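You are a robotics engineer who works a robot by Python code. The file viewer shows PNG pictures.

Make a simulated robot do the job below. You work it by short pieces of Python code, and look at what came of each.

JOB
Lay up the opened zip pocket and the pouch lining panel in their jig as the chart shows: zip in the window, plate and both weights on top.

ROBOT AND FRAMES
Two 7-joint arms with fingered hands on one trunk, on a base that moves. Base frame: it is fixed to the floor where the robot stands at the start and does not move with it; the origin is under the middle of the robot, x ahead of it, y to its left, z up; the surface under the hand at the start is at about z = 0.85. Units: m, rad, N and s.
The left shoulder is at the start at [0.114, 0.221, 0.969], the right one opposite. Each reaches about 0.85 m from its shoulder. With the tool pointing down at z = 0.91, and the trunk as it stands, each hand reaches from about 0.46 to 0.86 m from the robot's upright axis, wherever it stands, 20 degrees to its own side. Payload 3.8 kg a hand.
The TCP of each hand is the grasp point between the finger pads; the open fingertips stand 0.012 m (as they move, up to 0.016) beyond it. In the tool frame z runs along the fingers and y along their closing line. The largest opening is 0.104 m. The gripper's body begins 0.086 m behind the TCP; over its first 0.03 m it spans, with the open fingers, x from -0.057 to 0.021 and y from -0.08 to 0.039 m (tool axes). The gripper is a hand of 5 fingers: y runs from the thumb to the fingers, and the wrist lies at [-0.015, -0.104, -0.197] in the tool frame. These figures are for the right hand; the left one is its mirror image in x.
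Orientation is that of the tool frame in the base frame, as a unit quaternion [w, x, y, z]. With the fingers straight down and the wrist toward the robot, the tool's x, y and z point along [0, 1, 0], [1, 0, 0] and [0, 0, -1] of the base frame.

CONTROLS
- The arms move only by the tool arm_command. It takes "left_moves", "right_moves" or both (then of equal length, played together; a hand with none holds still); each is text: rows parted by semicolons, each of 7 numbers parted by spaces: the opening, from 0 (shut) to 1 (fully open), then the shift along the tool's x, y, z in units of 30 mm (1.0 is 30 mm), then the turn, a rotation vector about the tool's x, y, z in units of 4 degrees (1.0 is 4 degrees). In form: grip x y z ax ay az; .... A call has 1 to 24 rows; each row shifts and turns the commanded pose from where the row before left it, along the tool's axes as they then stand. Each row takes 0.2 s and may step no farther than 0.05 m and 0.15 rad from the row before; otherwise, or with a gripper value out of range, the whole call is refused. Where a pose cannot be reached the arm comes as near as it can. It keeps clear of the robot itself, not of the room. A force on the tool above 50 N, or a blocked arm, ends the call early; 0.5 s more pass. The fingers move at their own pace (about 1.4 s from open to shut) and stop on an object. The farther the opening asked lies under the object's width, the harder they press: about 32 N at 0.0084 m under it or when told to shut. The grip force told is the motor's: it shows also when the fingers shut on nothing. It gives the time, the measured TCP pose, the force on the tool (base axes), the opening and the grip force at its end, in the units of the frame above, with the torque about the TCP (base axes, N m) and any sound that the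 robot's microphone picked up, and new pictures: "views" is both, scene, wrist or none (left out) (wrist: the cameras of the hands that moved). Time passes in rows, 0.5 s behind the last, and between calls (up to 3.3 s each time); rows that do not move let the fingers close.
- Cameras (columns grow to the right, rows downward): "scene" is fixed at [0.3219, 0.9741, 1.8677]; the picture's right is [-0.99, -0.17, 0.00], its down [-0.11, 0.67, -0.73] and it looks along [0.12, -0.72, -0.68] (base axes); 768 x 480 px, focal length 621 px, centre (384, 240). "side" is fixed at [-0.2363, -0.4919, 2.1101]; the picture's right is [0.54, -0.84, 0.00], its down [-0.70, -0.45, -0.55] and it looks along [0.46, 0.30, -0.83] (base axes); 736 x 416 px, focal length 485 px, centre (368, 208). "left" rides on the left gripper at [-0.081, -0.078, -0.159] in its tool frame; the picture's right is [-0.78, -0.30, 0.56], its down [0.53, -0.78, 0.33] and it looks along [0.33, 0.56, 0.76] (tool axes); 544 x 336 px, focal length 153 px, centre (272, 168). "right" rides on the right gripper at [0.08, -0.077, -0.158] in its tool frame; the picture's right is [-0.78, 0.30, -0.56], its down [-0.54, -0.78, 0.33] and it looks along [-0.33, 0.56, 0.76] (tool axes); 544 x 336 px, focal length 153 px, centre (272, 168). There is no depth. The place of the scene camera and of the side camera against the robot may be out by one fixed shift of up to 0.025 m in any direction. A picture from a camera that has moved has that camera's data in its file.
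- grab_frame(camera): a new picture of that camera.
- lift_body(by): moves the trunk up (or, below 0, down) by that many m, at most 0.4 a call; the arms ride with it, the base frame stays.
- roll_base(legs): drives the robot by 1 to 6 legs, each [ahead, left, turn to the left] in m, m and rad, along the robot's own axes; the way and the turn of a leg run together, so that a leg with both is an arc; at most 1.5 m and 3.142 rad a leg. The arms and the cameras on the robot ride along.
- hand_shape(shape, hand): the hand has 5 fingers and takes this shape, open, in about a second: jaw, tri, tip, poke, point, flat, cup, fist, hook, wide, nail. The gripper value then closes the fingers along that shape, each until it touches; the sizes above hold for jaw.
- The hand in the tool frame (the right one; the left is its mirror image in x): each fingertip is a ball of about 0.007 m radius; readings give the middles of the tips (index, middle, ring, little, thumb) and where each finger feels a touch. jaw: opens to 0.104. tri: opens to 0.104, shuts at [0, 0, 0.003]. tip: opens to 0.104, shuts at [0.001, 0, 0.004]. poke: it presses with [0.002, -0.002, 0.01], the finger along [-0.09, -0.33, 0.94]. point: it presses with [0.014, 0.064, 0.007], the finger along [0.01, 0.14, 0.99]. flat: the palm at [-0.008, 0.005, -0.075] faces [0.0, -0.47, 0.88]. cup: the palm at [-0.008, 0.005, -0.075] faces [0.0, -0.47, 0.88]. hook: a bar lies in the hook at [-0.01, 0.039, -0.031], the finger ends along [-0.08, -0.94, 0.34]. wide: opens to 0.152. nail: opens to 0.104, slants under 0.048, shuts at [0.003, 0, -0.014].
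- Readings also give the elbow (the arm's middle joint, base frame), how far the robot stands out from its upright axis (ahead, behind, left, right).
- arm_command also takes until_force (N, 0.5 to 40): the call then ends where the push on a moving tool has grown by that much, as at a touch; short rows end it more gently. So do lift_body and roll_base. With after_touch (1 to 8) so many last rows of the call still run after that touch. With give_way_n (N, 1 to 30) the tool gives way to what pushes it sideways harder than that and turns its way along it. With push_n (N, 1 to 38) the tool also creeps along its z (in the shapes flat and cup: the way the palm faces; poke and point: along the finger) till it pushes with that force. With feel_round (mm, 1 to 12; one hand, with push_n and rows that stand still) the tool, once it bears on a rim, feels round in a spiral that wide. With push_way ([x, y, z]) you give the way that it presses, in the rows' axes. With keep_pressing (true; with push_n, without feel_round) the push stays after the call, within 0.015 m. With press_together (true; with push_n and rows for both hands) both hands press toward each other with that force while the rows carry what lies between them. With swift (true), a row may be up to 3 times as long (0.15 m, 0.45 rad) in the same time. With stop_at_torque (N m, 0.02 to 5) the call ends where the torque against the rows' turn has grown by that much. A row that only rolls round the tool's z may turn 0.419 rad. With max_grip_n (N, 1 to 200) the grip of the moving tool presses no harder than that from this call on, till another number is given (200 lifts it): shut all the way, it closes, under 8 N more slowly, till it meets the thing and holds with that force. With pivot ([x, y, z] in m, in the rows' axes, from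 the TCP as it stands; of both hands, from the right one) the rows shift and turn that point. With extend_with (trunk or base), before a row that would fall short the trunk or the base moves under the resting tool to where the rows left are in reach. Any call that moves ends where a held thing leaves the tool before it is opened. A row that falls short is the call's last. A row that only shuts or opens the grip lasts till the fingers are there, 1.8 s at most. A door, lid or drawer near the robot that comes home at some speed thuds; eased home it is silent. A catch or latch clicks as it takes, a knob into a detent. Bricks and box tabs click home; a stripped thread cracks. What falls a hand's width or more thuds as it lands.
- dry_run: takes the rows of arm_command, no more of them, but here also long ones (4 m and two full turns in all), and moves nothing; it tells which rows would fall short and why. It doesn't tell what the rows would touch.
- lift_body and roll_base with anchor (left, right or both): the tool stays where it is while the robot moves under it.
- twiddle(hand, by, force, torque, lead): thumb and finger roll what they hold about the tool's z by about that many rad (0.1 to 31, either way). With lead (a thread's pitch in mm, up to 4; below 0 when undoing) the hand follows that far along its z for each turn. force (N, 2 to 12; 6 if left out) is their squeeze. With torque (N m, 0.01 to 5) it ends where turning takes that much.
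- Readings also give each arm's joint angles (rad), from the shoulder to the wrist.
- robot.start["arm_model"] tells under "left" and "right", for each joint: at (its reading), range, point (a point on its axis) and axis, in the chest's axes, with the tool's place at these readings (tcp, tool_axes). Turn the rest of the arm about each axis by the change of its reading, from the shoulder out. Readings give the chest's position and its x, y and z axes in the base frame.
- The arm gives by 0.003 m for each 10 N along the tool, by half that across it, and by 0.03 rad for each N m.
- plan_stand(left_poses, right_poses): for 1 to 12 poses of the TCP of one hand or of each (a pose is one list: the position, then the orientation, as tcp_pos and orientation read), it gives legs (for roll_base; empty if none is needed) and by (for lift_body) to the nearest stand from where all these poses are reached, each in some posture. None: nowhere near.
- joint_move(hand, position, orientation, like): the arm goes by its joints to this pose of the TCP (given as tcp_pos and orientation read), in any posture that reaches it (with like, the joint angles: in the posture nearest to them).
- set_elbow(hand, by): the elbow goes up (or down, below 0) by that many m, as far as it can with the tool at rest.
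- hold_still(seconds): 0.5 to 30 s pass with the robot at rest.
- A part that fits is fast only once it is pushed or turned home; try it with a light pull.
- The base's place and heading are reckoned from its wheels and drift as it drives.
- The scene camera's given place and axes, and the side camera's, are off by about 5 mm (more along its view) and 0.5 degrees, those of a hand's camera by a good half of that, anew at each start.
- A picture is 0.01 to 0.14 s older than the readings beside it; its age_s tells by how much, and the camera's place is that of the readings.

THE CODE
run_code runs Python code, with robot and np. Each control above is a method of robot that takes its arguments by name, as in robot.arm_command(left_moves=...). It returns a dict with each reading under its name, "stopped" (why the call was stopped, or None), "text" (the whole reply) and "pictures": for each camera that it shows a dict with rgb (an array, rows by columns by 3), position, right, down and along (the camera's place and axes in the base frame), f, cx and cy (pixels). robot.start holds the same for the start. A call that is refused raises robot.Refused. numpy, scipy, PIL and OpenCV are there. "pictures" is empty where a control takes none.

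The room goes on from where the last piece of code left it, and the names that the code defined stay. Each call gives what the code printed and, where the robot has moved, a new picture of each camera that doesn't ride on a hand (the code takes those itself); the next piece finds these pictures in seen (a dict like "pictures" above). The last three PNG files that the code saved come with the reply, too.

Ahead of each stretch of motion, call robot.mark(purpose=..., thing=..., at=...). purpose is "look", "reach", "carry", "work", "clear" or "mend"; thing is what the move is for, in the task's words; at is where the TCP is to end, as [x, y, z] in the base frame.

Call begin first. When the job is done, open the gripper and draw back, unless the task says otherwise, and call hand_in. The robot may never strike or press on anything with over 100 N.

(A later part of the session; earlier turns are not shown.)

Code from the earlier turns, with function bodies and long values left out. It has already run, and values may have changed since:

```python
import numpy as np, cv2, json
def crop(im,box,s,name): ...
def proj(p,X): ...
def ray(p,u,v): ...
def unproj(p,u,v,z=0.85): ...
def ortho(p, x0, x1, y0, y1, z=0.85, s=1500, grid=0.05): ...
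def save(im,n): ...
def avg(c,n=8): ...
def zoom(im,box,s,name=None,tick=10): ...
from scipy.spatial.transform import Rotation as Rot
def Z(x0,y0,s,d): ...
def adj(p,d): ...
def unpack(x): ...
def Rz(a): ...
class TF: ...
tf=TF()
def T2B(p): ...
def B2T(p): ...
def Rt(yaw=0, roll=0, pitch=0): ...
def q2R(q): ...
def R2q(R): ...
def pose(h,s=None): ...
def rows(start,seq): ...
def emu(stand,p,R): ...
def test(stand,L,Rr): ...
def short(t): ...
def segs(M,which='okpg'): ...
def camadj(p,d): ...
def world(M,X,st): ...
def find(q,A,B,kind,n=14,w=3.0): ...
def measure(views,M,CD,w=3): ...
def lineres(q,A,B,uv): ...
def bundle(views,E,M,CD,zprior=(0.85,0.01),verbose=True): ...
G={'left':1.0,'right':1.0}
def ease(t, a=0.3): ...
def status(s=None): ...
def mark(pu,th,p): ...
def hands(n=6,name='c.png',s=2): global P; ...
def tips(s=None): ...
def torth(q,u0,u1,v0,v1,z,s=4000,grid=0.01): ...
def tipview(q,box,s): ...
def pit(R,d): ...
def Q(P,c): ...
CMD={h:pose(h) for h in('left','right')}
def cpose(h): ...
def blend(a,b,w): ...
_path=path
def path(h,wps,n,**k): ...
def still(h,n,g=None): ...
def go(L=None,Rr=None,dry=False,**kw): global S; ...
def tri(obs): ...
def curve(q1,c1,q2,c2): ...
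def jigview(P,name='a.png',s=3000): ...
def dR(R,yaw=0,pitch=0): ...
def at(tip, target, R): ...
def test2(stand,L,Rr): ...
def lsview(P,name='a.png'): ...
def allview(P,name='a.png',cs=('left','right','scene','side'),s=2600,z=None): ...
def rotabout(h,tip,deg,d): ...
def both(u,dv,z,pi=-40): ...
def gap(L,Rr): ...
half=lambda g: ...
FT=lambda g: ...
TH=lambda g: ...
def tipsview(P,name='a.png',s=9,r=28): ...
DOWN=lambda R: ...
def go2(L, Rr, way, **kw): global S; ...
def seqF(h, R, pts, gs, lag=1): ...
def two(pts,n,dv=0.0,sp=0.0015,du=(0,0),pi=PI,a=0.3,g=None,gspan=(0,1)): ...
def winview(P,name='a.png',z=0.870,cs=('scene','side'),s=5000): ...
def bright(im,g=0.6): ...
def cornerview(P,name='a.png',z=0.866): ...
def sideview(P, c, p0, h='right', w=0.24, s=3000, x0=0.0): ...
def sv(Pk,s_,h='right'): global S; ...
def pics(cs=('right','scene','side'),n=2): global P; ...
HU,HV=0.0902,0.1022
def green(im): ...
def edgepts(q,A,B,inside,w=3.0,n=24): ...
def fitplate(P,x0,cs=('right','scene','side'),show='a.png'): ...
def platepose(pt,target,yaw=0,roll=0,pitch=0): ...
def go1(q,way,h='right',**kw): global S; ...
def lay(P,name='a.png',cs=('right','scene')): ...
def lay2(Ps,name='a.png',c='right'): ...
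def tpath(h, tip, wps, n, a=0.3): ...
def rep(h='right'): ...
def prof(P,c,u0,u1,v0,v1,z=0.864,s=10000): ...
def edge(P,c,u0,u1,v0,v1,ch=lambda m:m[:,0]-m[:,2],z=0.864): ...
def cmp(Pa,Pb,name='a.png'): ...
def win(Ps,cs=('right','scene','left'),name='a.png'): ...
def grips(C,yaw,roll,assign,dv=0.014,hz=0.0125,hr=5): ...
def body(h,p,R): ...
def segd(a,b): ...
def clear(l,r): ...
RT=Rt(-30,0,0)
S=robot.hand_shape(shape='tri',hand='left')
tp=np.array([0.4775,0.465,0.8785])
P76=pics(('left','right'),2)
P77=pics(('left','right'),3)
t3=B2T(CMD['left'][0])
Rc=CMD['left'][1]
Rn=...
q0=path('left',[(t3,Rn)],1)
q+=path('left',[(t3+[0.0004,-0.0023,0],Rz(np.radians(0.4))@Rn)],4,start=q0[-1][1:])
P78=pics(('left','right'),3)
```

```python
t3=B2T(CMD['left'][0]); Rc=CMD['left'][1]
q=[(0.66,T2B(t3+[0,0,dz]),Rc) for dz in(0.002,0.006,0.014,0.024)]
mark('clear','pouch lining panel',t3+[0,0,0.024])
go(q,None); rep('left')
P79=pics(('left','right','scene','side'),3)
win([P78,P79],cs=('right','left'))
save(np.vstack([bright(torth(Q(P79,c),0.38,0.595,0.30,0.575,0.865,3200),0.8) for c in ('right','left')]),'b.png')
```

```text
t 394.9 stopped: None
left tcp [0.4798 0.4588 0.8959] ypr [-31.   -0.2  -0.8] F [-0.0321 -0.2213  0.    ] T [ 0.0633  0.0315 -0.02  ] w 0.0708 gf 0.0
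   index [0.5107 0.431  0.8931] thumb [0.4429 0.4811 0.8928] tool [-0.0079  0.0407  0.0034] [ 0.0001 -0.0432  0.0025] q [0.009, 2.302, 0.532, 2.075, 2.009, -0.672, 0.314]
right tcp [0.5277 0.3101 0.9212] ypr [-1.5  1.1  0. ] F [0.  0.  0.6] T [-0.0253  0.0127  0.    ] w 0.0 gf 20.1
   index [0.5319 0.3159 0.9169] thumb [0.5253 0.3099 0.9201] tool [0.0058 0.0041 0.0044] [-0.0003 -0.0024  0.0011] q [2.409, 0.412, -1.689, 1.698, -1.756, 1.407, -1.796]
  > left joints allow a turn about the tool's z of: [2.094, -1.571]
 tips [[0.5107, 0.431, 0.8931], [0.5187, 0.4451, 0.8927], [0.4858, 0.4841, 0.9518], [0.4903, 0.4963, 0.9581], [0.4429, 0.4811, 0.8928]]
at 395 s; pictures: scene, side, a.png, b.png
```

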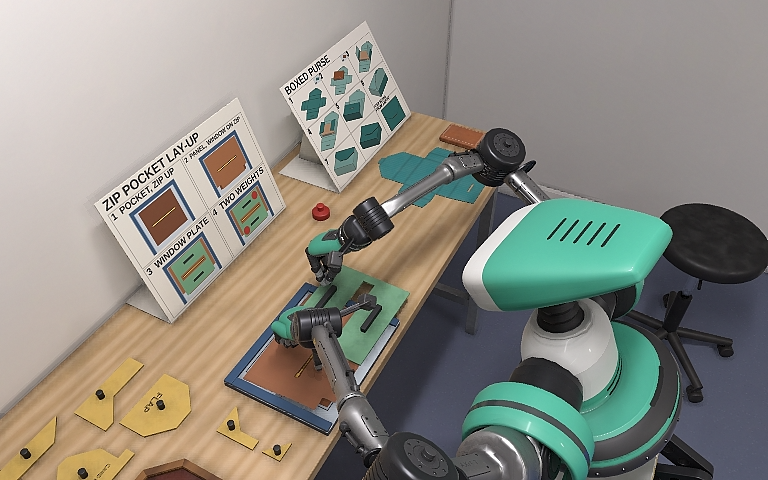

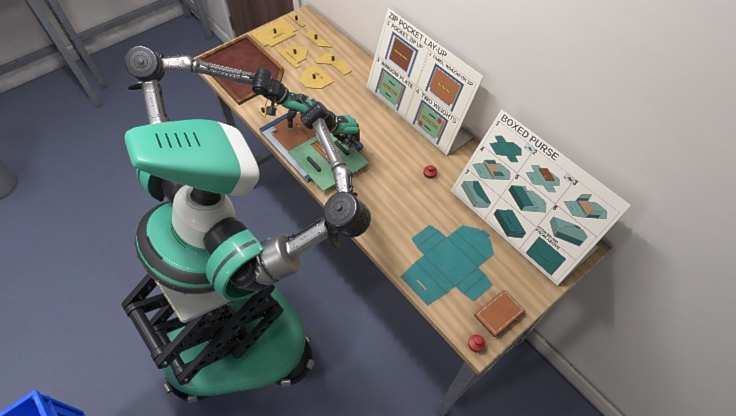

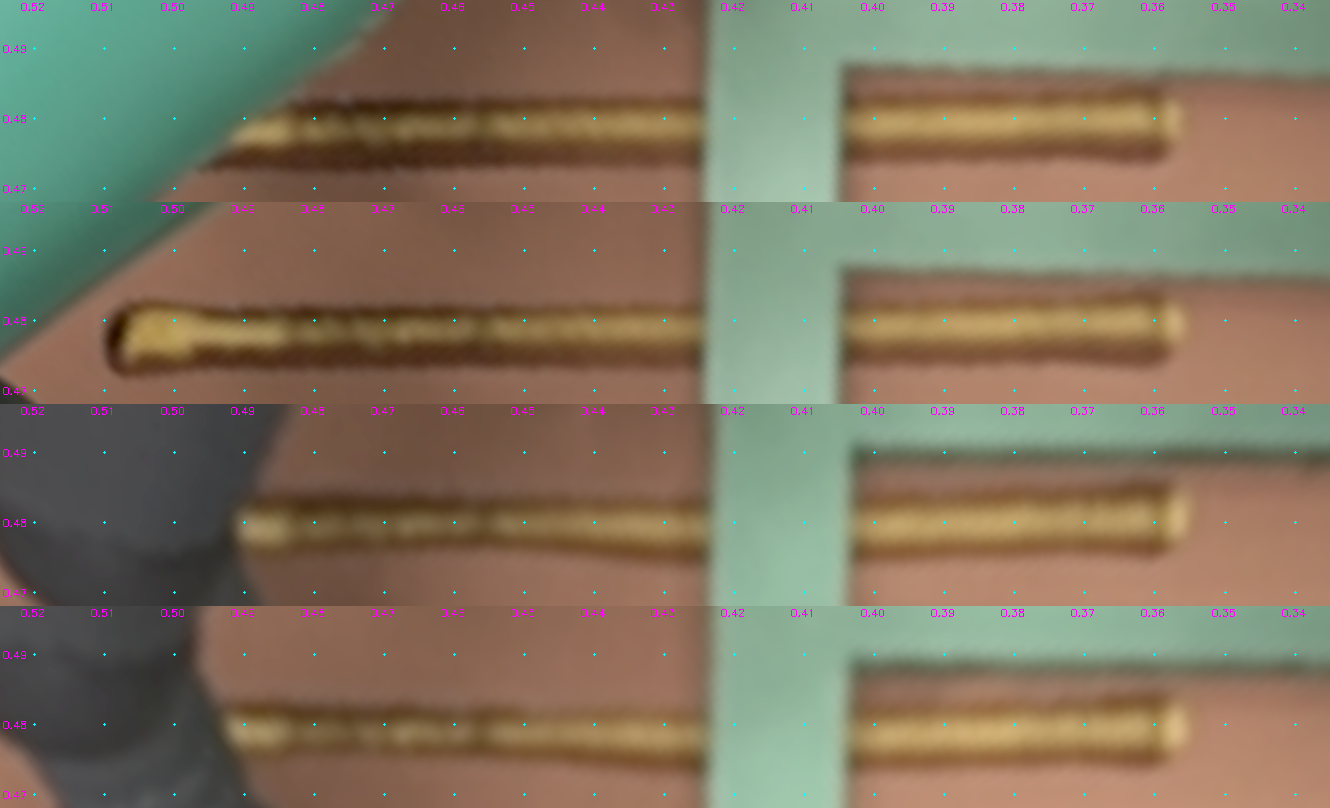

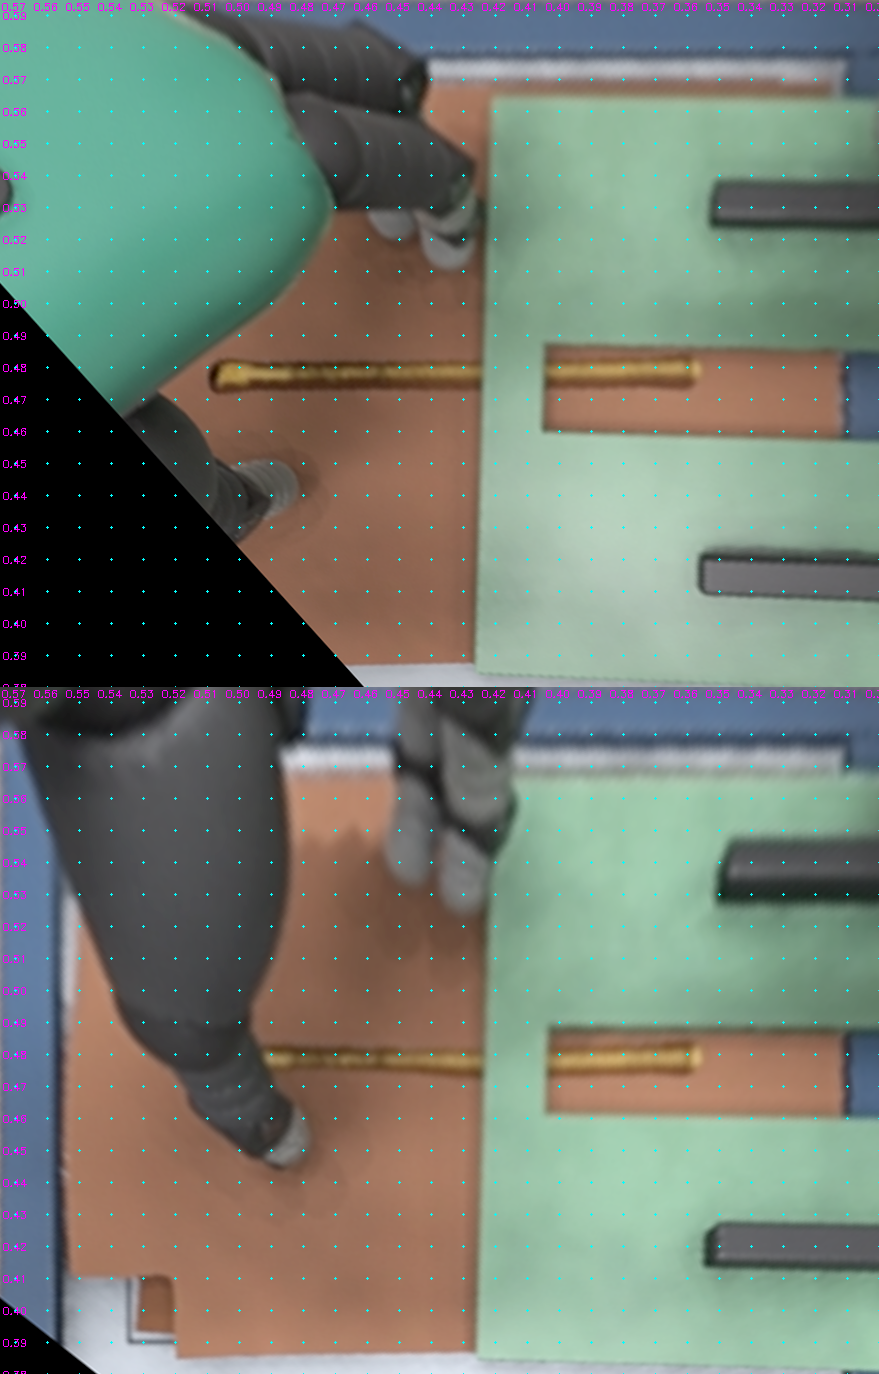

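```python
x79=fitplate(P79,[0.472,0.323,0.870,-1.6,-2,0],cs=('right','scene','left'))
for c in('right','left'):
    print(c,'handle edges', [edge(P79,c,a,b,0.325,0.345,ch=lambda m:m[:,1],z=0.884) for a,b in((0.404,0.417),(0.417,0.432),(0.515,0.528),(0.528,0.542))])
mark('reach','window plate',[0.5276,0.309,0.884])
S=robot.hand_shape(shape='tri',hand='right'); G['right']=1.0; CMD['right']=pose('right')
status(); print(B2T(S['right_elbow']),B2T(S['left_elbow']))
C0=np.array([0.4722,0.3227,0.8708]); Y0,RO0=-1.6,-2.0
Rp0=Rot.from_euler('ZXY',[Y0,RO0,0],degrees=True)
gL=(C0+Rp0.apply([-0.055,0.013,0.0125]),Rt(Y0,RO0-2.5,-2)); gR=(C0+Rp0.apply([0.055,-0.013,0.0125]),Rt(Y0,RO0+2.5,0))
print(gL[0],gR[0])
L=path('left',[([0.435,0.41,0.905],Rt(-14,-3,-2)),(gL[0]+[0,0.012,0.021],gL[1]),(gL[0]+[0,0,0.010],gL[1]),(gL[0]+[0,0,0.003],gL[1])],13,g=0.34,gspan=(0,0.3))
Rr=still('right',7,g=0.34)+[(0.34,p,R) for g,p,R in path('right',[(gR[0]+[0,0,0.003],gR[1])],6)]
el=np.array(S['right_elbow'])
def fore(l,r):
    A=body('left',B2T(l[1]),l[2]); w=r[1]+r[2]@np.array([-0.015,-0.104,-0.197])
    return min((round(float(segd(A[i],(w,el,0.025))),3),i) for i in A)
for a,b in zip(L,Rr): print(B2T(a[1]).round(3),clear((B2T(a[1]),a[2]),(B2T(b[1]),b[2]))[0],fore(a,b))
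go(L,Rr,dry=True)
```

```text
plate top centre [0.4716 0.322  0.8702] yaw,roll,pitch [-1.74 -2.35  0.54] [('right', 1, 13, -0.44), ('right', 2, 19, -0.19), ('right', 3, 21, 0.0), ('scene', 0, 21, -0.0), ('scene', 1, 7, 0.63), ('scene', 2, 4, 0.18), ('scene', 3, 24, 0.33), ('left', 0, 14, 0.12), ('left', 1, 22, -0.22), ('left', 2, 24, 0.1), ('left', 3, 24, 0.04)]
right handle edges [0.4106, 0.4264, 0.5169, 0.5322]
left handle edges [0.4079, 0.4228, 0.5186, 0.5308]
t 395.8 stopped: None
left tcp [0.4797 0.4588 0.8956] ypr [-31.   -0.1  -0.7] F [-0.6337 -0.6312  0.4   ] T [ 0.0221 -0.0032  0.    ] w 0.0708 gf 0.1
   index [0.5105 0.4311 0.8927] thumb [0.4427 0.4811 0.8926] tool [-0.0079  0.0407  0.0034] [ 0.0001 -0.0432  0.0025] q [0.009, 2.302, 0.531, 2.075, 2.009, -0.672, 0.316]
right tcp [0.5277 0.3101 0.9212] ypr [-1.5  1.1  0. ] F [ 0.0314 -0.0949 -0.4   ] T [0.   0.   0.04] w 0.0977 gf 0.0
   index [0.5832 0.3166 0.9172] thumb [0.4749 0.3125 0.9171] tool [0.0079 0.0553 0.0041] [ 0.001  -0.0528  0.0042] q [2.409, 0.412, -1.689, 1.698, -1.756, 1.407, -1.796]
[ 0.2996 -0.0116  1.0968] [0.1431 0.7288 1.16  ]
[0.4176 0.3377 0.8828] [0.5268 0.3086 0.8837]
[0.479 0.458 0.897] (0.048, 'cam', 'cam') (0.11, 'cam')
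[0.474 0.454 0.898] (0.049, 'cam', 'cam') (0.106, 'cam')
[0.466 0.448 0.9  ] (0.052, 'cam', 'cam') (0.1, 'cam')
[0.455 0.438 0.902] (0.047, 'palmA', 'cam') (0.091, 'cam')
[0.446 0.426 0.904] (0.042, 'palmA', 'cam') (0.082, 'cam')
[0.437 0.413 0.905] (0.039, 'palmA', 'cam') (0.074, 'cam')
[0.43  0.4   0.905] (0.038, 'palmA', 'cam') (0.067, 'cam')
[0.424 0.384 0.905] (0.037, 'palmA', 'cam') (0.06, 'cam')
[0.42  0.367 0.904] (0.033, 'cam', 'wrist') (0.05, 'cam')
[0.418 0.352 0.904] (0.027, 'cam', 'wrist') (0.04, 'cam')
[0.418 0.339 0.897] (0.024, 'fing', 'thumb') (0.035, 'cam')
[0.418 0.338 0.889] (0.023, 'fing', 'thumb') (0.035, 'cam')
[0.418 0.338 0.886] (0.023, 'fing', 'thumb') (0.035, 'cam')
left max step 0.0175
right max step 0.0082
every row is in reach
at 396 s; pictures: scene, side
```

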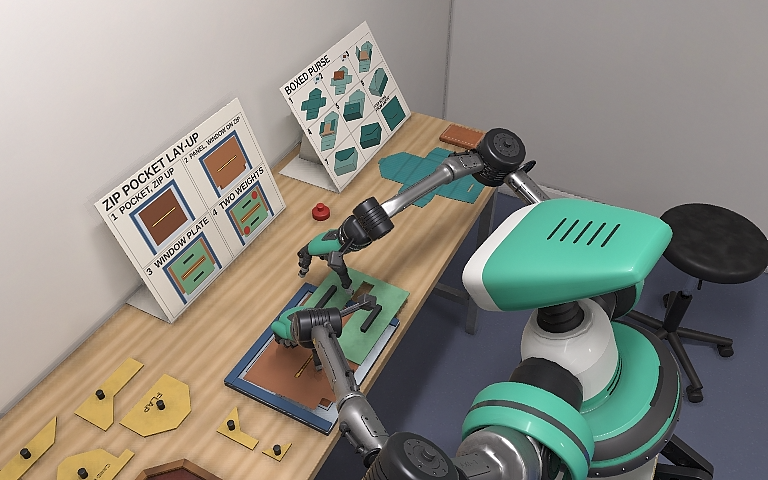

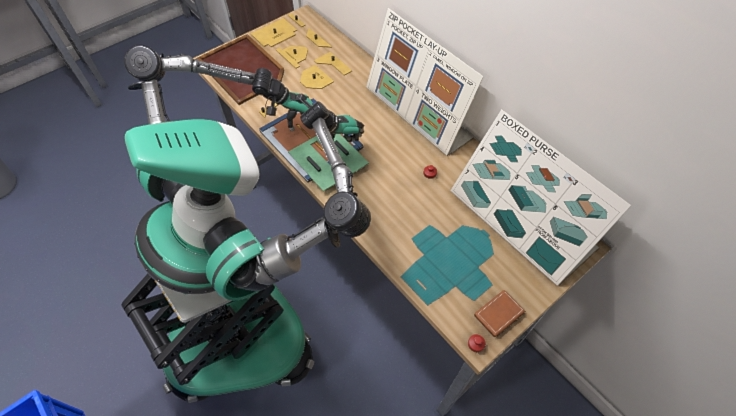

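```python
mark('reach','window plate',(gL[0]+gR[0])/2)
go(L,Rr); rep('left'); rep('right')
P80=pics(('left','right','scene'),2)
save(np.vstack([cv2.resize(P80[c]['rgb'],None,fx=2,fy=2,interpolation=cv2.INTER_CUBIC) for c in('left','right')]),'b.png')
save(np.hstack([bright(torth(Q(P80,c),0.38,0.57,0.27,0.38,0.882,5000),0.7) for c in ('left','right')]),'a.png')
```

```text
t 399.0 stopped: None
left tcp [0.416  0.3383 0.8849] ypr [-1.8 -4.  -1.9] F [ 0.2829 -0.8544  0.    ] T [-0.0316  0.0001  0.    ] w 0.0357 gf 0.0
   index [0.4413 0.3291 0.882 ] thumb [0.3906 0.3387 0.8811] tool [-0.0082  0.0254  0.0043] [-0.0002 -0.0256  0.003 ] q [-0.281, 2.505, 1.073, 2.276, 1.487, -1.105, 1.627]
right tcp [0.5284 0.3076 0.8862] ypr [-1.7  0.5  0.2] F [0.4112 0.0308 0.6   ] T [0.0064 0.0443 0.    ] w 0.0347 gf 0.1
   index [0.5529 0.3148 0.8823] thumb [0.503  0.3081 0.8836] tool [0.0079 0.0243 0.0039] [-0.0003 -0.0254  0.0027] q [2.37, 0.417, -1.731, 1.742, -1.813, 1.377, -1.744]
  > left joints allow a turn about the tool's z of: [2.443, -0.349]
  > right joints allow a turn about the tool's z of: [1.745, -0.873]
 tips [[0.4413, 0.3291, 0.882], [0.4415, 0.3461, 0.8814], [0.4084, 0.368, 0.9376], [0.4062, 0.3788, 0.944], [0.3906, 0.3387, 0.8811]]
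 tips [[0.5529, 0.3148, 0.8823], [0.5518, 0.2977, 0.8819], [0.5208, 0.2827, 0.941], [0.5202, 0.2708, 0.9464], [0.503, 0.3081, 0.8836]]
at 399 s; pictures: scene, side, b.png, a.png
```

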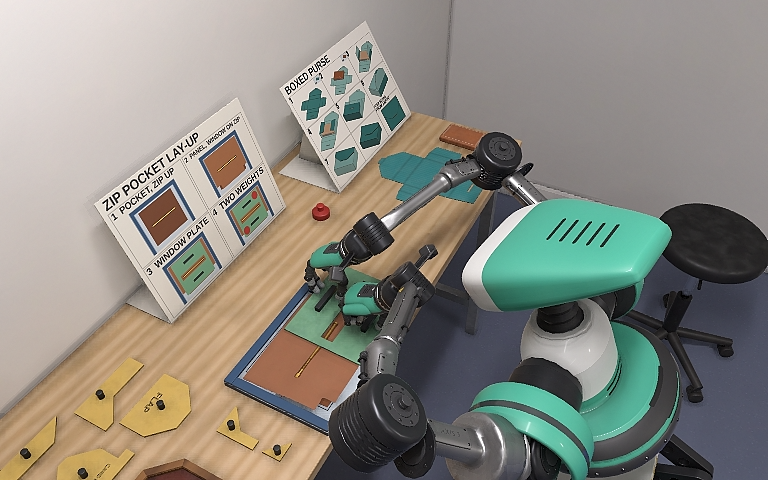

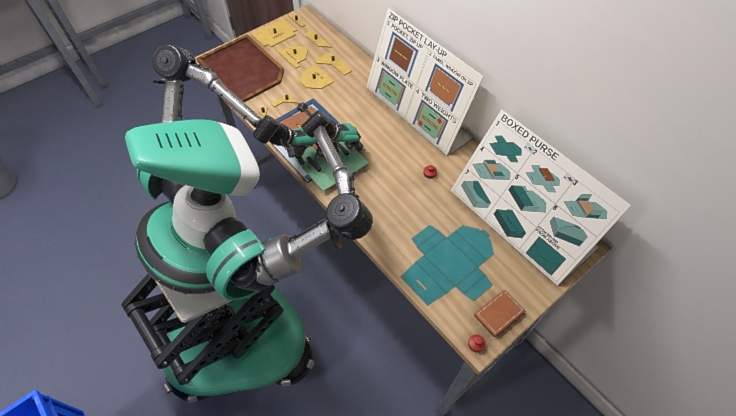

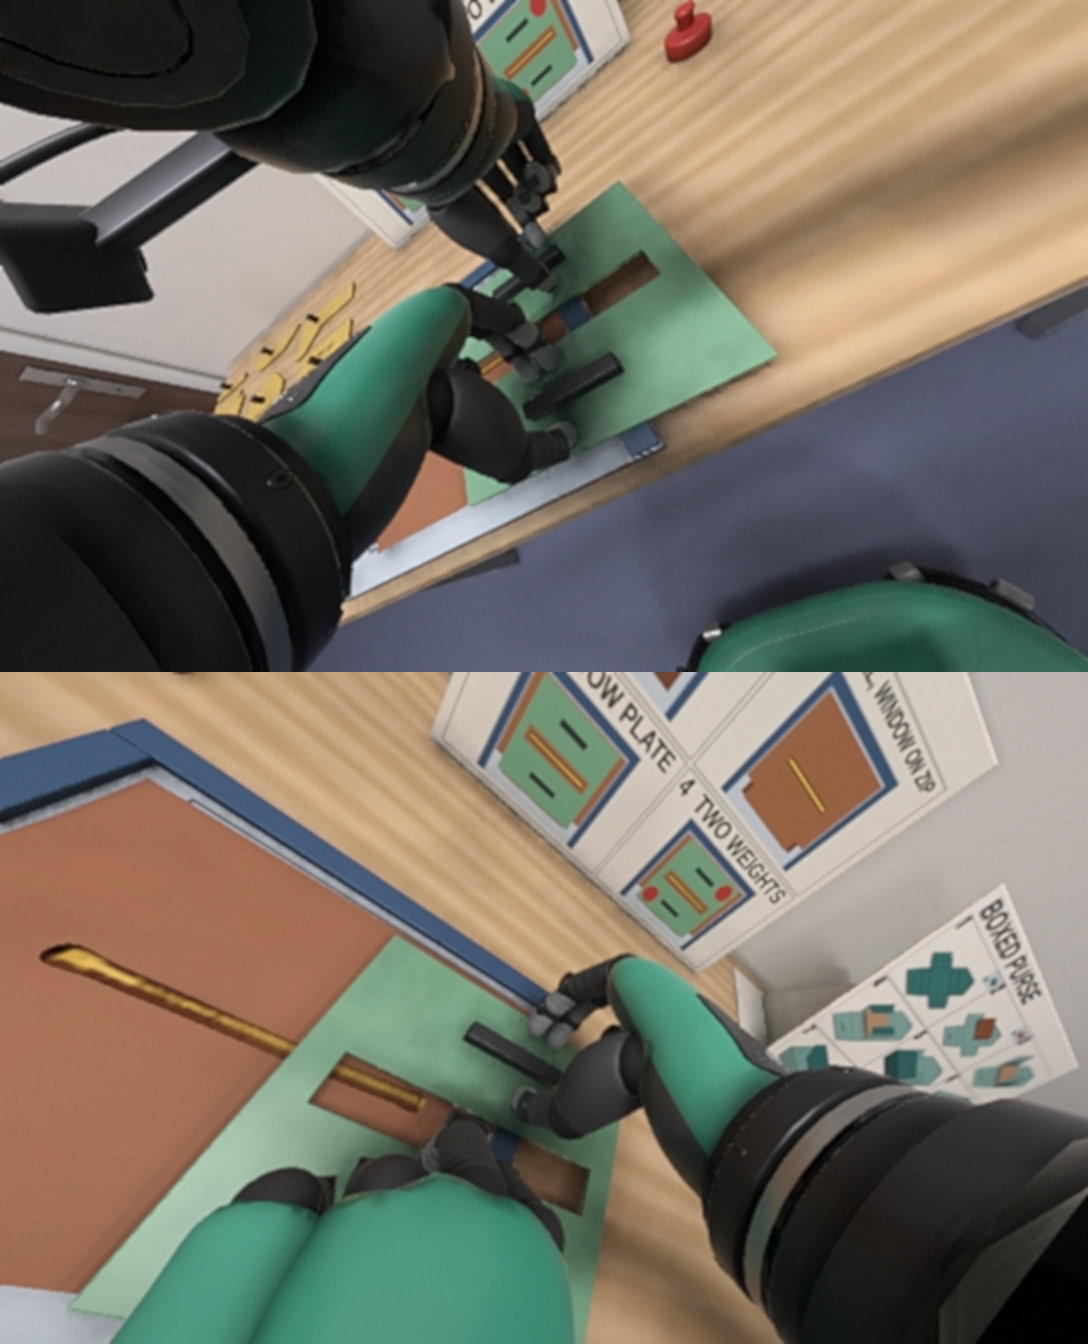

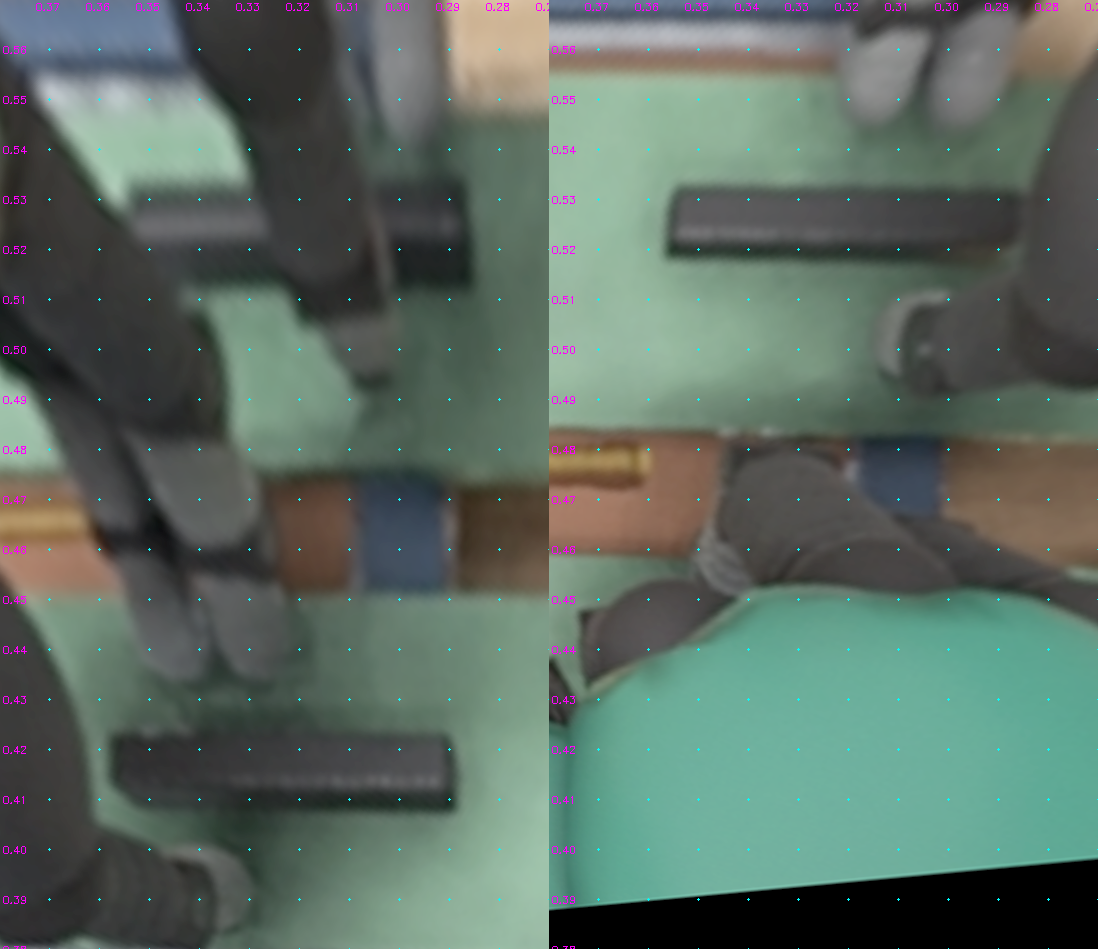

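```python
pl=B2T(pose('left')[0])+[0.0014,0,-0.003]; pr=B2T(pose('right')[0])+[-0.0006,0.0005,-0.0028]
L=path('left',[(pl,CMD['left'][1])],2); Rr=path('right',[(pr,CMD['right'][1])],2)
L+=[(0.0,*L[-1][1:])]*3; Rr+=[(0.0,*Rr[-1][1:])]*3
mark('reach','window plate',(pl+pr)/2)
go(L,Rr,max_grip_n=20); rep('left'); rep('right')
```

```text
t 401.5 stopped: None
left tcp [0.4169 0.3389 0.882 ] ypr [-1.7 -4.2 -2. ] F [ 1.0417 -0.9191  2.    ] T [-0.038  -0.0126 -0.03  ] w 0.0094 gf 19.5
   index [0.4281 0.3298 0.8792] thumb [0.4073 0.3385 0.8792] tool [-0.0086  0.0114  0.0038] [-0.0005 -0.0097  0.0025] q [-0.344, 2.48, 1.115, 2.281, 1.449, -1.141, 1.628]
right tcp [0.5267 0.308  0.8851] ypr [-1.7  0.5  0.2] F [-1.1046  1.109   1.    ] T [ 0.0284 -0.0222  0.01  ] w 0.0065 gf 19.8
   index [0.5362 0.3159 0.8811] thumb [0.5163 0.3078 0.8826] tool [0.0082 0.0093 0.004 ] [-0.0005 -0.0104  0.0025] q [2.367, 0.417, -1.735, 1.747, -1.817, 1.374, -1.738]
  > left_mean force: [0.18, 0.2, 3.26]
  > left_touch: [[-0.0081, 0.0059, 0.0049], [0.0095, 0.0055, 0.0026], -, -, [-0.0013, -0.0051, 0.003]]
  > right_mean force: [0.38, -0.16, 2.06]
  > right_touch: [[0.0072, 0.0058, 0.0042], [-0.0092, 0.0064, 0.0034], -, -, [0.0001, -0.0062, 0.003]]
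  > left joints allow a turn about the tool's z of: [2.443, -0.349]
  > right joints allow a turn about the tool's z of: [1.745, -0.873]
 tips [[0.4281, 0.3298, 0.8792], [0.4283, 0.3472, 0.8795], [0.4087, 0.3677, 0.9382], [0.4076, 0.3799, 0.9439], [0.4073, 0.3385, 0.8792]]
 touch [[0.4227, 0.3303, 0.8779], [0.4228, 0.3481, 0.8789], None, None, [0.4119, 0.3375, 0.8789]]
 meanF [0.11 0.25 3.26]
 tips [[0.5362, 0.3159, 0.8811], [0.5366, 0.2991, 0.8819], [0.5187, 0.2828, 0.943], [0.5174, 0.2715, 0.9502], [0.5163, 0.3078, 0.8826]]
 touch [[0.5327, 0.315, 0.881], [0.5328, 0.2986, 0.8816], None, None, [0.5205, 0.3083, 0.8821]]
 meanF [ 0.41 -0.03  2.06]
at 402 s; pictures: scene, side
```

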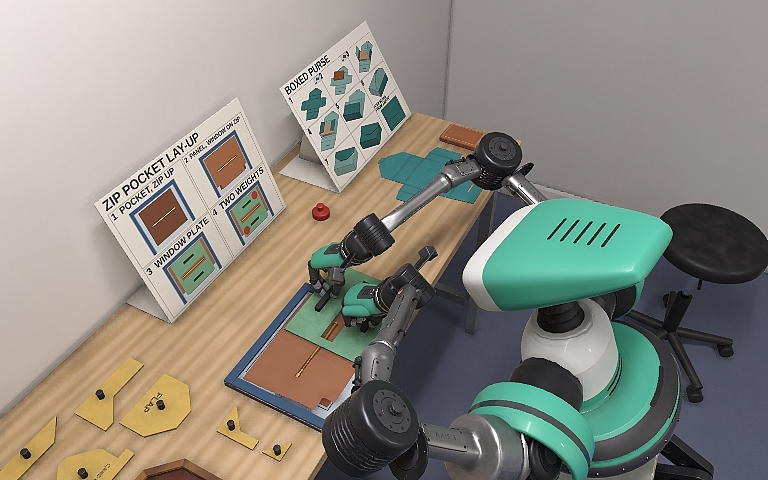

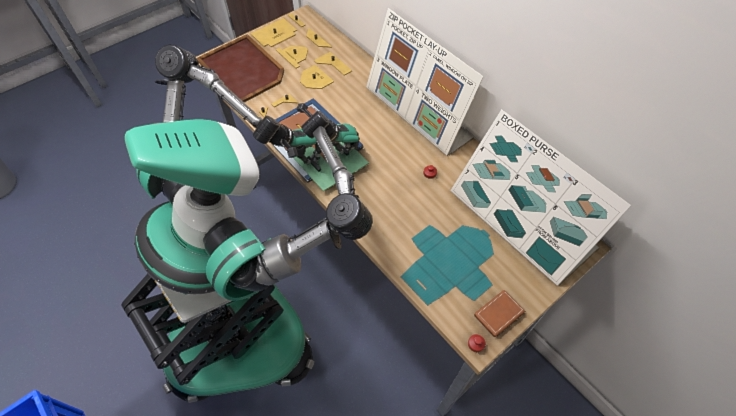

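```python
def PRm(y,r,p): return Rz(tf.th)@Rot.from_euler('ZXY',[y,r,p],degrees=True).as_matrix()
C0=np.array([0.4721,0.3226,0.8705]); Rb0=PRm(-1.6,-2.05,0.2)
REL={h:(Rb0.T@(pose(h)[0]-T2B(C0)),Rb0.T@pose(h)[1]) for h in('left','right')}
def carry(seq,g=0.0): return [[(g,p+R@REL[h][0],R@REL[h][1]) for _,p,R in seq] for h in('left','right')]
FE=np.array([0.0902,0,-0.0034])
CF=np.array([0.4805,0.4325,0.8674]); YF=0.3
def lid(pitch,dz=0.0,C=None):
    C=CF if C is None else C
    e=T2B(C)+PRm(YF,0,0)@FE+[0,0,dz]; R=PRm(YF,0,pitch); return B2T(e-R@FE),R
h1=lid(6,0.008); print(h1[0])
seq=_path('right',[(C0+[0,0,0.012],PRm(-1.6,-1.2,0.2)),(C0+[0.002,0.012,0.022],PRm(-1.3,-0.2,0.6)),([0.479,0.405,0.893],PRm(0,0,3.5)),(h1[0]+[0,-0.002,0.004],PRm(YF,0,5.5)),h1],16,a=0.3,start=(T2B(C0),Rb0))
for _,p,R in seq[::2]: print(B2T(p).round(4),'corners z',[round(float((p+R@np.array([a*HU,b*HV,-0.0034]))[2]),4) for a in(1,-1) for b in(1,-1)])
L,Rr=carry(seq); go(L,Rr,dry=True)
L2,R2=carry([(0,T2B(lid(a)[0]),lid(a)[1]) for a in(6,3,0)])
print(short(robot.dry_run(left_moves=rows(CMD['left'],L[1::2]+L2),right_moves=rows(CMD['right'],Rr[1::2]+R2))['text']))
```

```text
[0.4813 0.4325 0.8848]
[0.4721 0.3226 0.8718] corners z [0.8646, 0.8716, 0.8653, 0.8723]
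[0.4721 0.3226 0.8813] corners z [0.8753, 0.88, 0.8759, 0.8806]
[0.4743 0.336  0.8925] corners z [0.8877, 0.8884, 0.8898, 0.8905]
[0.4762 0.3581 0.8928] corners z [0.8866, 0.8871, 0.8918, 0.8922]
[0.4776 0.3828 0.893 ] corners z [0.8854, 0.8856, 0.8935, 0.8938]
[0.4791 0.4067 0.893 ] corners z [0.8839, 0.8839, 0.8953, 0.8953]
[0.4811 0.4264 0.8905] corners z [0.8791, 0.8791, 0.895, 0.895]
[0.4814 0.4321 0.886 ] corners z [0.8734, 0.8734, 0.8918, 0.8918]
left max step 0.0123
right max step 0.0127
every row is in reach
every row is in reach
at 402 s; pictures: scene, side
```

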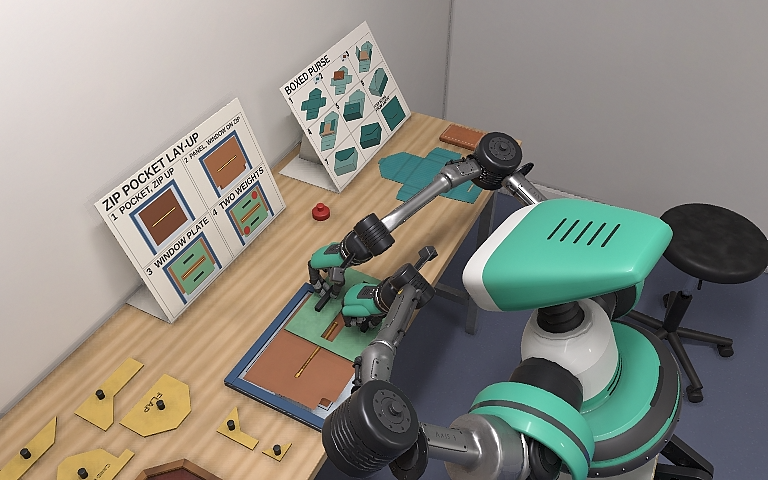

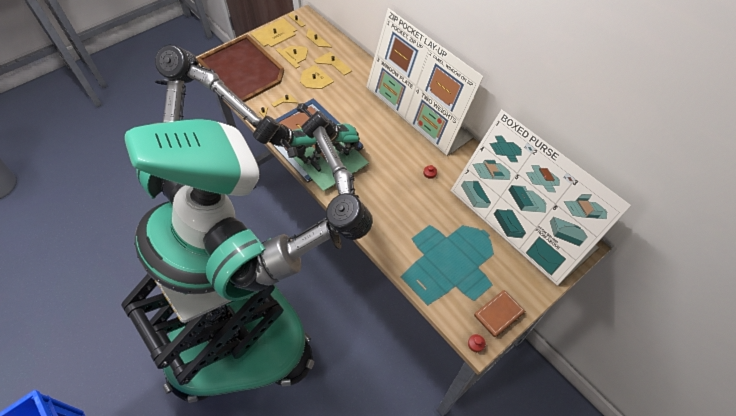

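```python
mark('carry','window plate',(B2T(L[-1][1])+B2T(Rr[-1][1]))/2)
go(L,Rr); rep('left'); rep('right')
cL,cR=L[-1][1:],Rr[-1][1:]
P81=pics(('left','right','scene','side'),1)
pred=[B2T(pose(h)[0]-pose(h)[1]@REL[h][1].T@REL[h][0]) for h in('left','right')]; print('pred',pred)
x81=fitplate(P81,[*np.mean(pred,0),YF,0,6],cs=('right','scene','side','left'))
save(np.vstack([cv2.resize(P81[c]['rgb'],None,fx=2,fy=2,interpolation=cv2.INTER_CUBIC) for c in('left','right')]),'b.png')
save(np.hstack([bright(torth(Q(P81,c),0.37,0.60,0.295,0.575,0.868,2500),0.8) for c in ('right','scene')]),'a.png')
```

```text
t 405.1 stopped: None
left tcp [0.4277 0.446  0.9021] ypr [ 0.3 -2.   3.9] F [ 1.3265 -0.8248 -1.2   ] T [-0.0126  0.0063  0.04  ] w 0.0067 gf 20.2
   index [0.4374 0.4359 0.8976] thumb [0.4172 0.4443 0.9003] tool [-0.01    0.01    0.0042] [-0.0016 -0.0103  0.0026] q [-0.272, 2.147, 1.035, 2.258, 1.581, -1.243, 1.227]
right tcp [0.5378 0.4187 0.8939] ypr [-0.3  2.5  5.8] F [-1.9288  0.0987 -1.    ] T [ 0.0031 -0.0411 -0.01  ] w 0.0053 gf 20.0
   index [0.5475 0.4281 0.8894] thumb [0.5272 0.4183 0.8924] tool [0.0093 0.0101 0.0039] [-0.0005 -0.0104  0.0025] q [2.307, 0.051, -1.663, 1.307, -1.705, 1.398, -1.838]
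  > left_touch: [[-0.0104, 0.0069, 0.0036], [0.0081, 0.0054, 0.0025], -, -, [-0.0011, -0.0064, 0.0036]]
  > right_touch: [[0.0093, 0.0049, 0.0037], [-0.0076, 0.0054, 0.003], -, -, [0.0003, -0.0064, 0.0035]]
  > left joints allow a turn about the tool's z of: [2.967, -0.873]
  > right joints allow a turn about the tool's z of: [0.873, -0.873]
 tips [[0.4374, 0.4359, 0.8976], [0.4373, 0.4533, 0.8977], [0.4271, 0.4731, 0.9675], [0.4265, 0.4853, 0.971], [0.4172, 0.4443, 0.9003]]
 touch [[0.4344, 0.4355, 0.8984], [0.4328, 0.4541, 0.899], None, None, [0.4211, 0.4448, 0.899]]
 tips [[0.5475, 0.4281, 0.8894], [0.5474, 0.4112, 0.8891], [0.5395, 0.3911, 0.9584], [0.5399, 0.3786, 0.9633], [0.5272, 0.4183, 0.8924]]
 touch [[0.5423, 0.4281, 0.8901], [0.5428, 0.4112, 0.89], None, None, [0.531, 0.4191, 0.8911]]
pred [array([0.4819, 0.4319, 0.8845]), array([0.4816, 0.4322, 0.8852])]
plate top centre [0.4815 0.4323 0.8936] yaw,roll,pitch [-0.07 -5.18  1.56] [('right', 2, 18, -0.11), ('right', 3, 18, 0.03), ('scene', 0, 12, -0.3), ('scene', 2, 24, -0.26), ('side', 0, 24, -0.24), ('side', 1, 8, 0.61), ('left', 0, 24, 0.57), ('left', 1, 7, -0.3), ('left', 3, 21, 0.36)]
at 405 s; pictures: scene, side, b.png, a.png
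```

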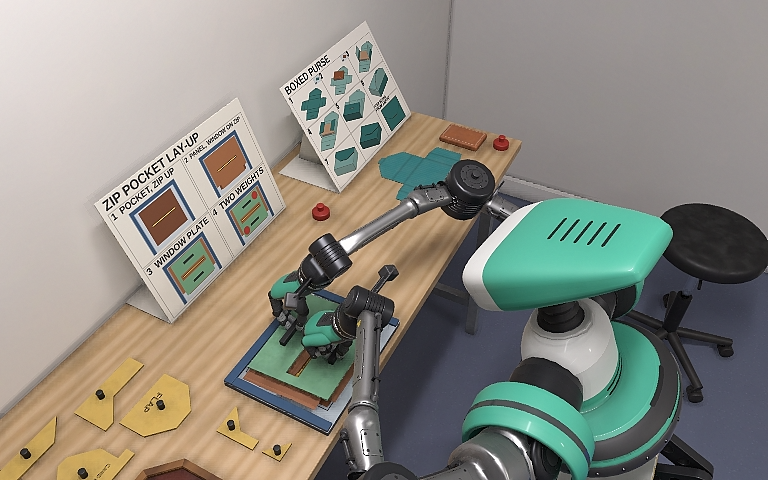

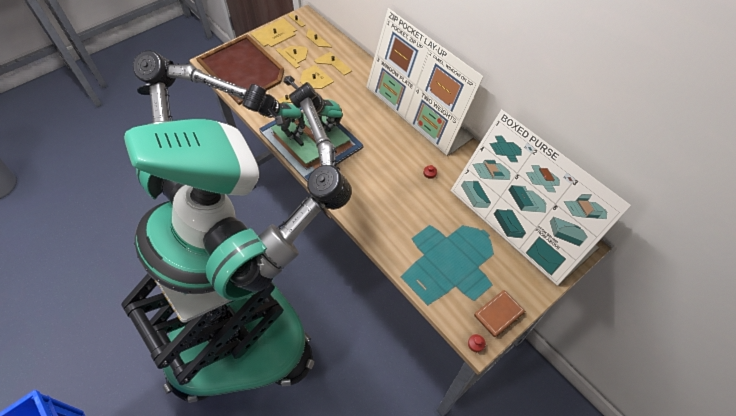

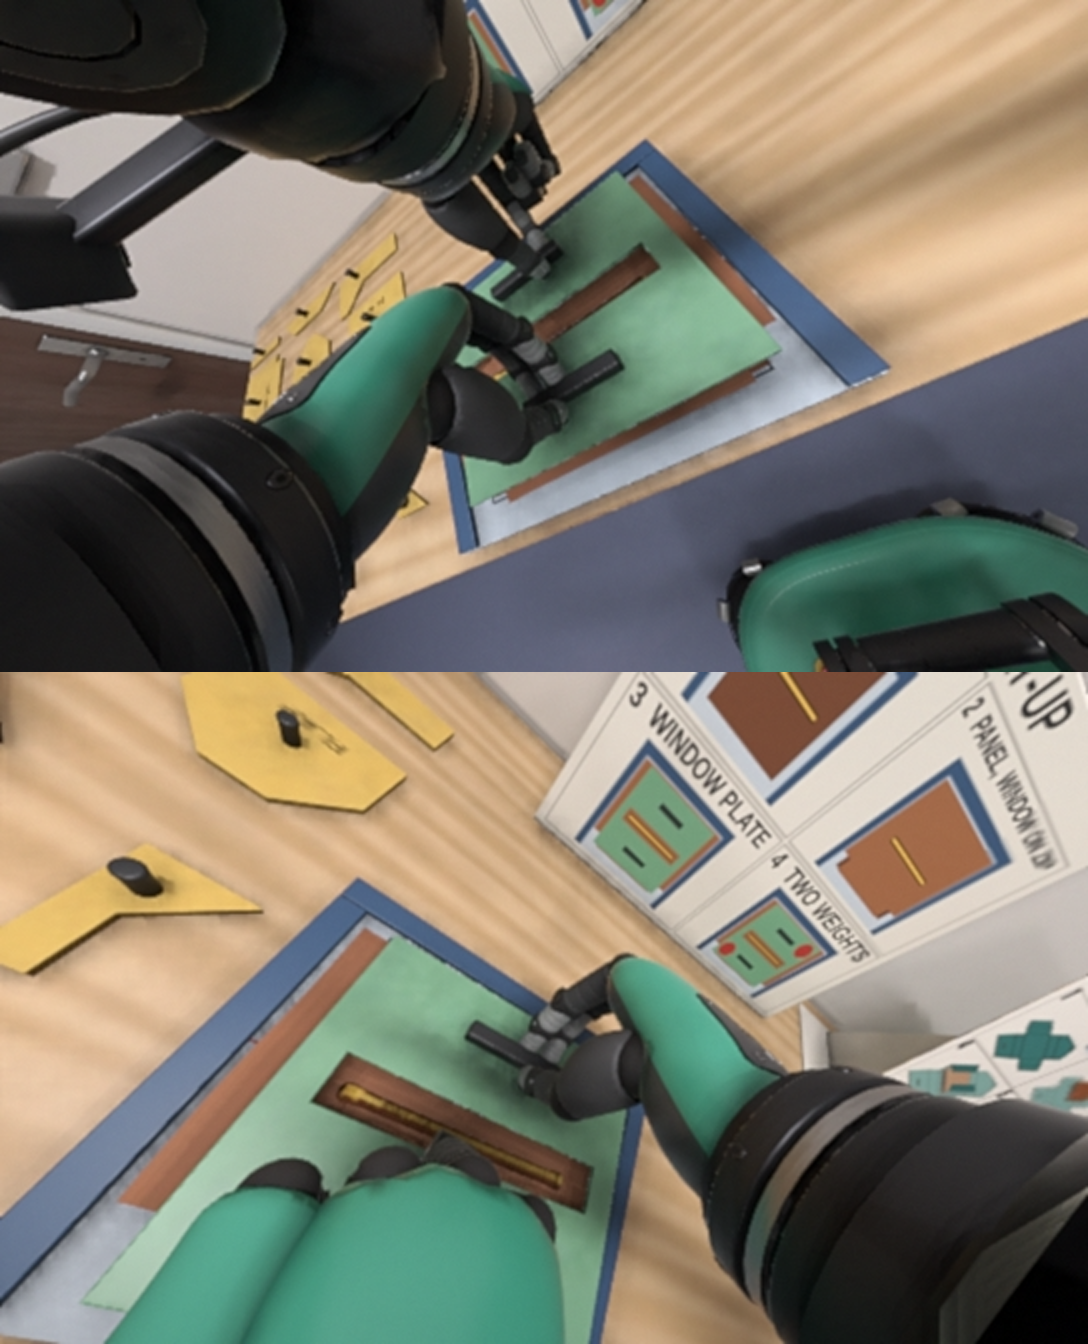

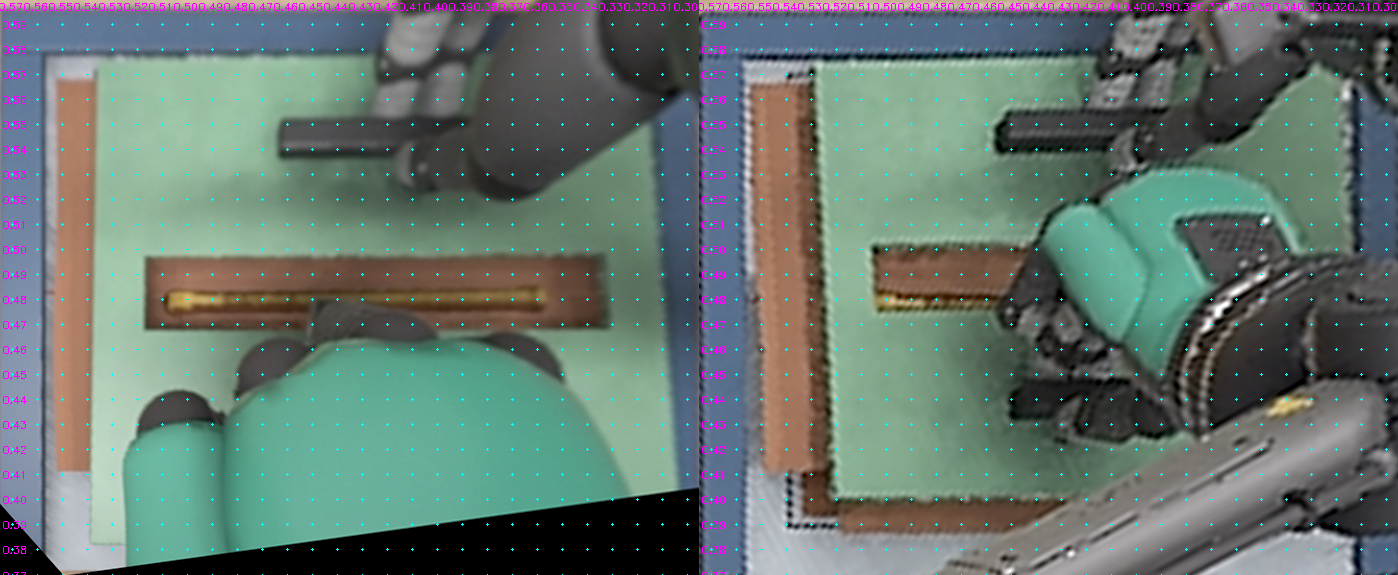

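```python
def over(P,C,R,cs=('left','right','scene'),name='a.png'):
    I=[]
    for c,box,s in(('left',(220,60,450,280),3),('right',(30,100,340,336),3),('scene',(230,280,400,430),4)):
        if c not in cs: continue
        q=Q(P,c); im=zoom(q['rgb'],box,s,tick=0)
        for hu,hv in((HU,HV),(0.014,0.084)):
            for a in(1,-1):
                for b in(1,-1):
                    uv=proj(q,T2B(C)+R@np.array([a*hu,b*hv,0])); cv2.circle(im,(int((uv[0]-box[0])*s),int((uv[1]-box[1])*s)),4,(255,0,255),1)
        I.append(np.pad(im,((0,720-im.shape[0]),(0,0),(0,0))))
    save(np.hstack(I[:2]),name); save(I[2],'b.png')
over(P81,np.mean(pred,0),PRm(YF,0,6))
```

```text
at 405 s; pictures: a.png, b.png
```

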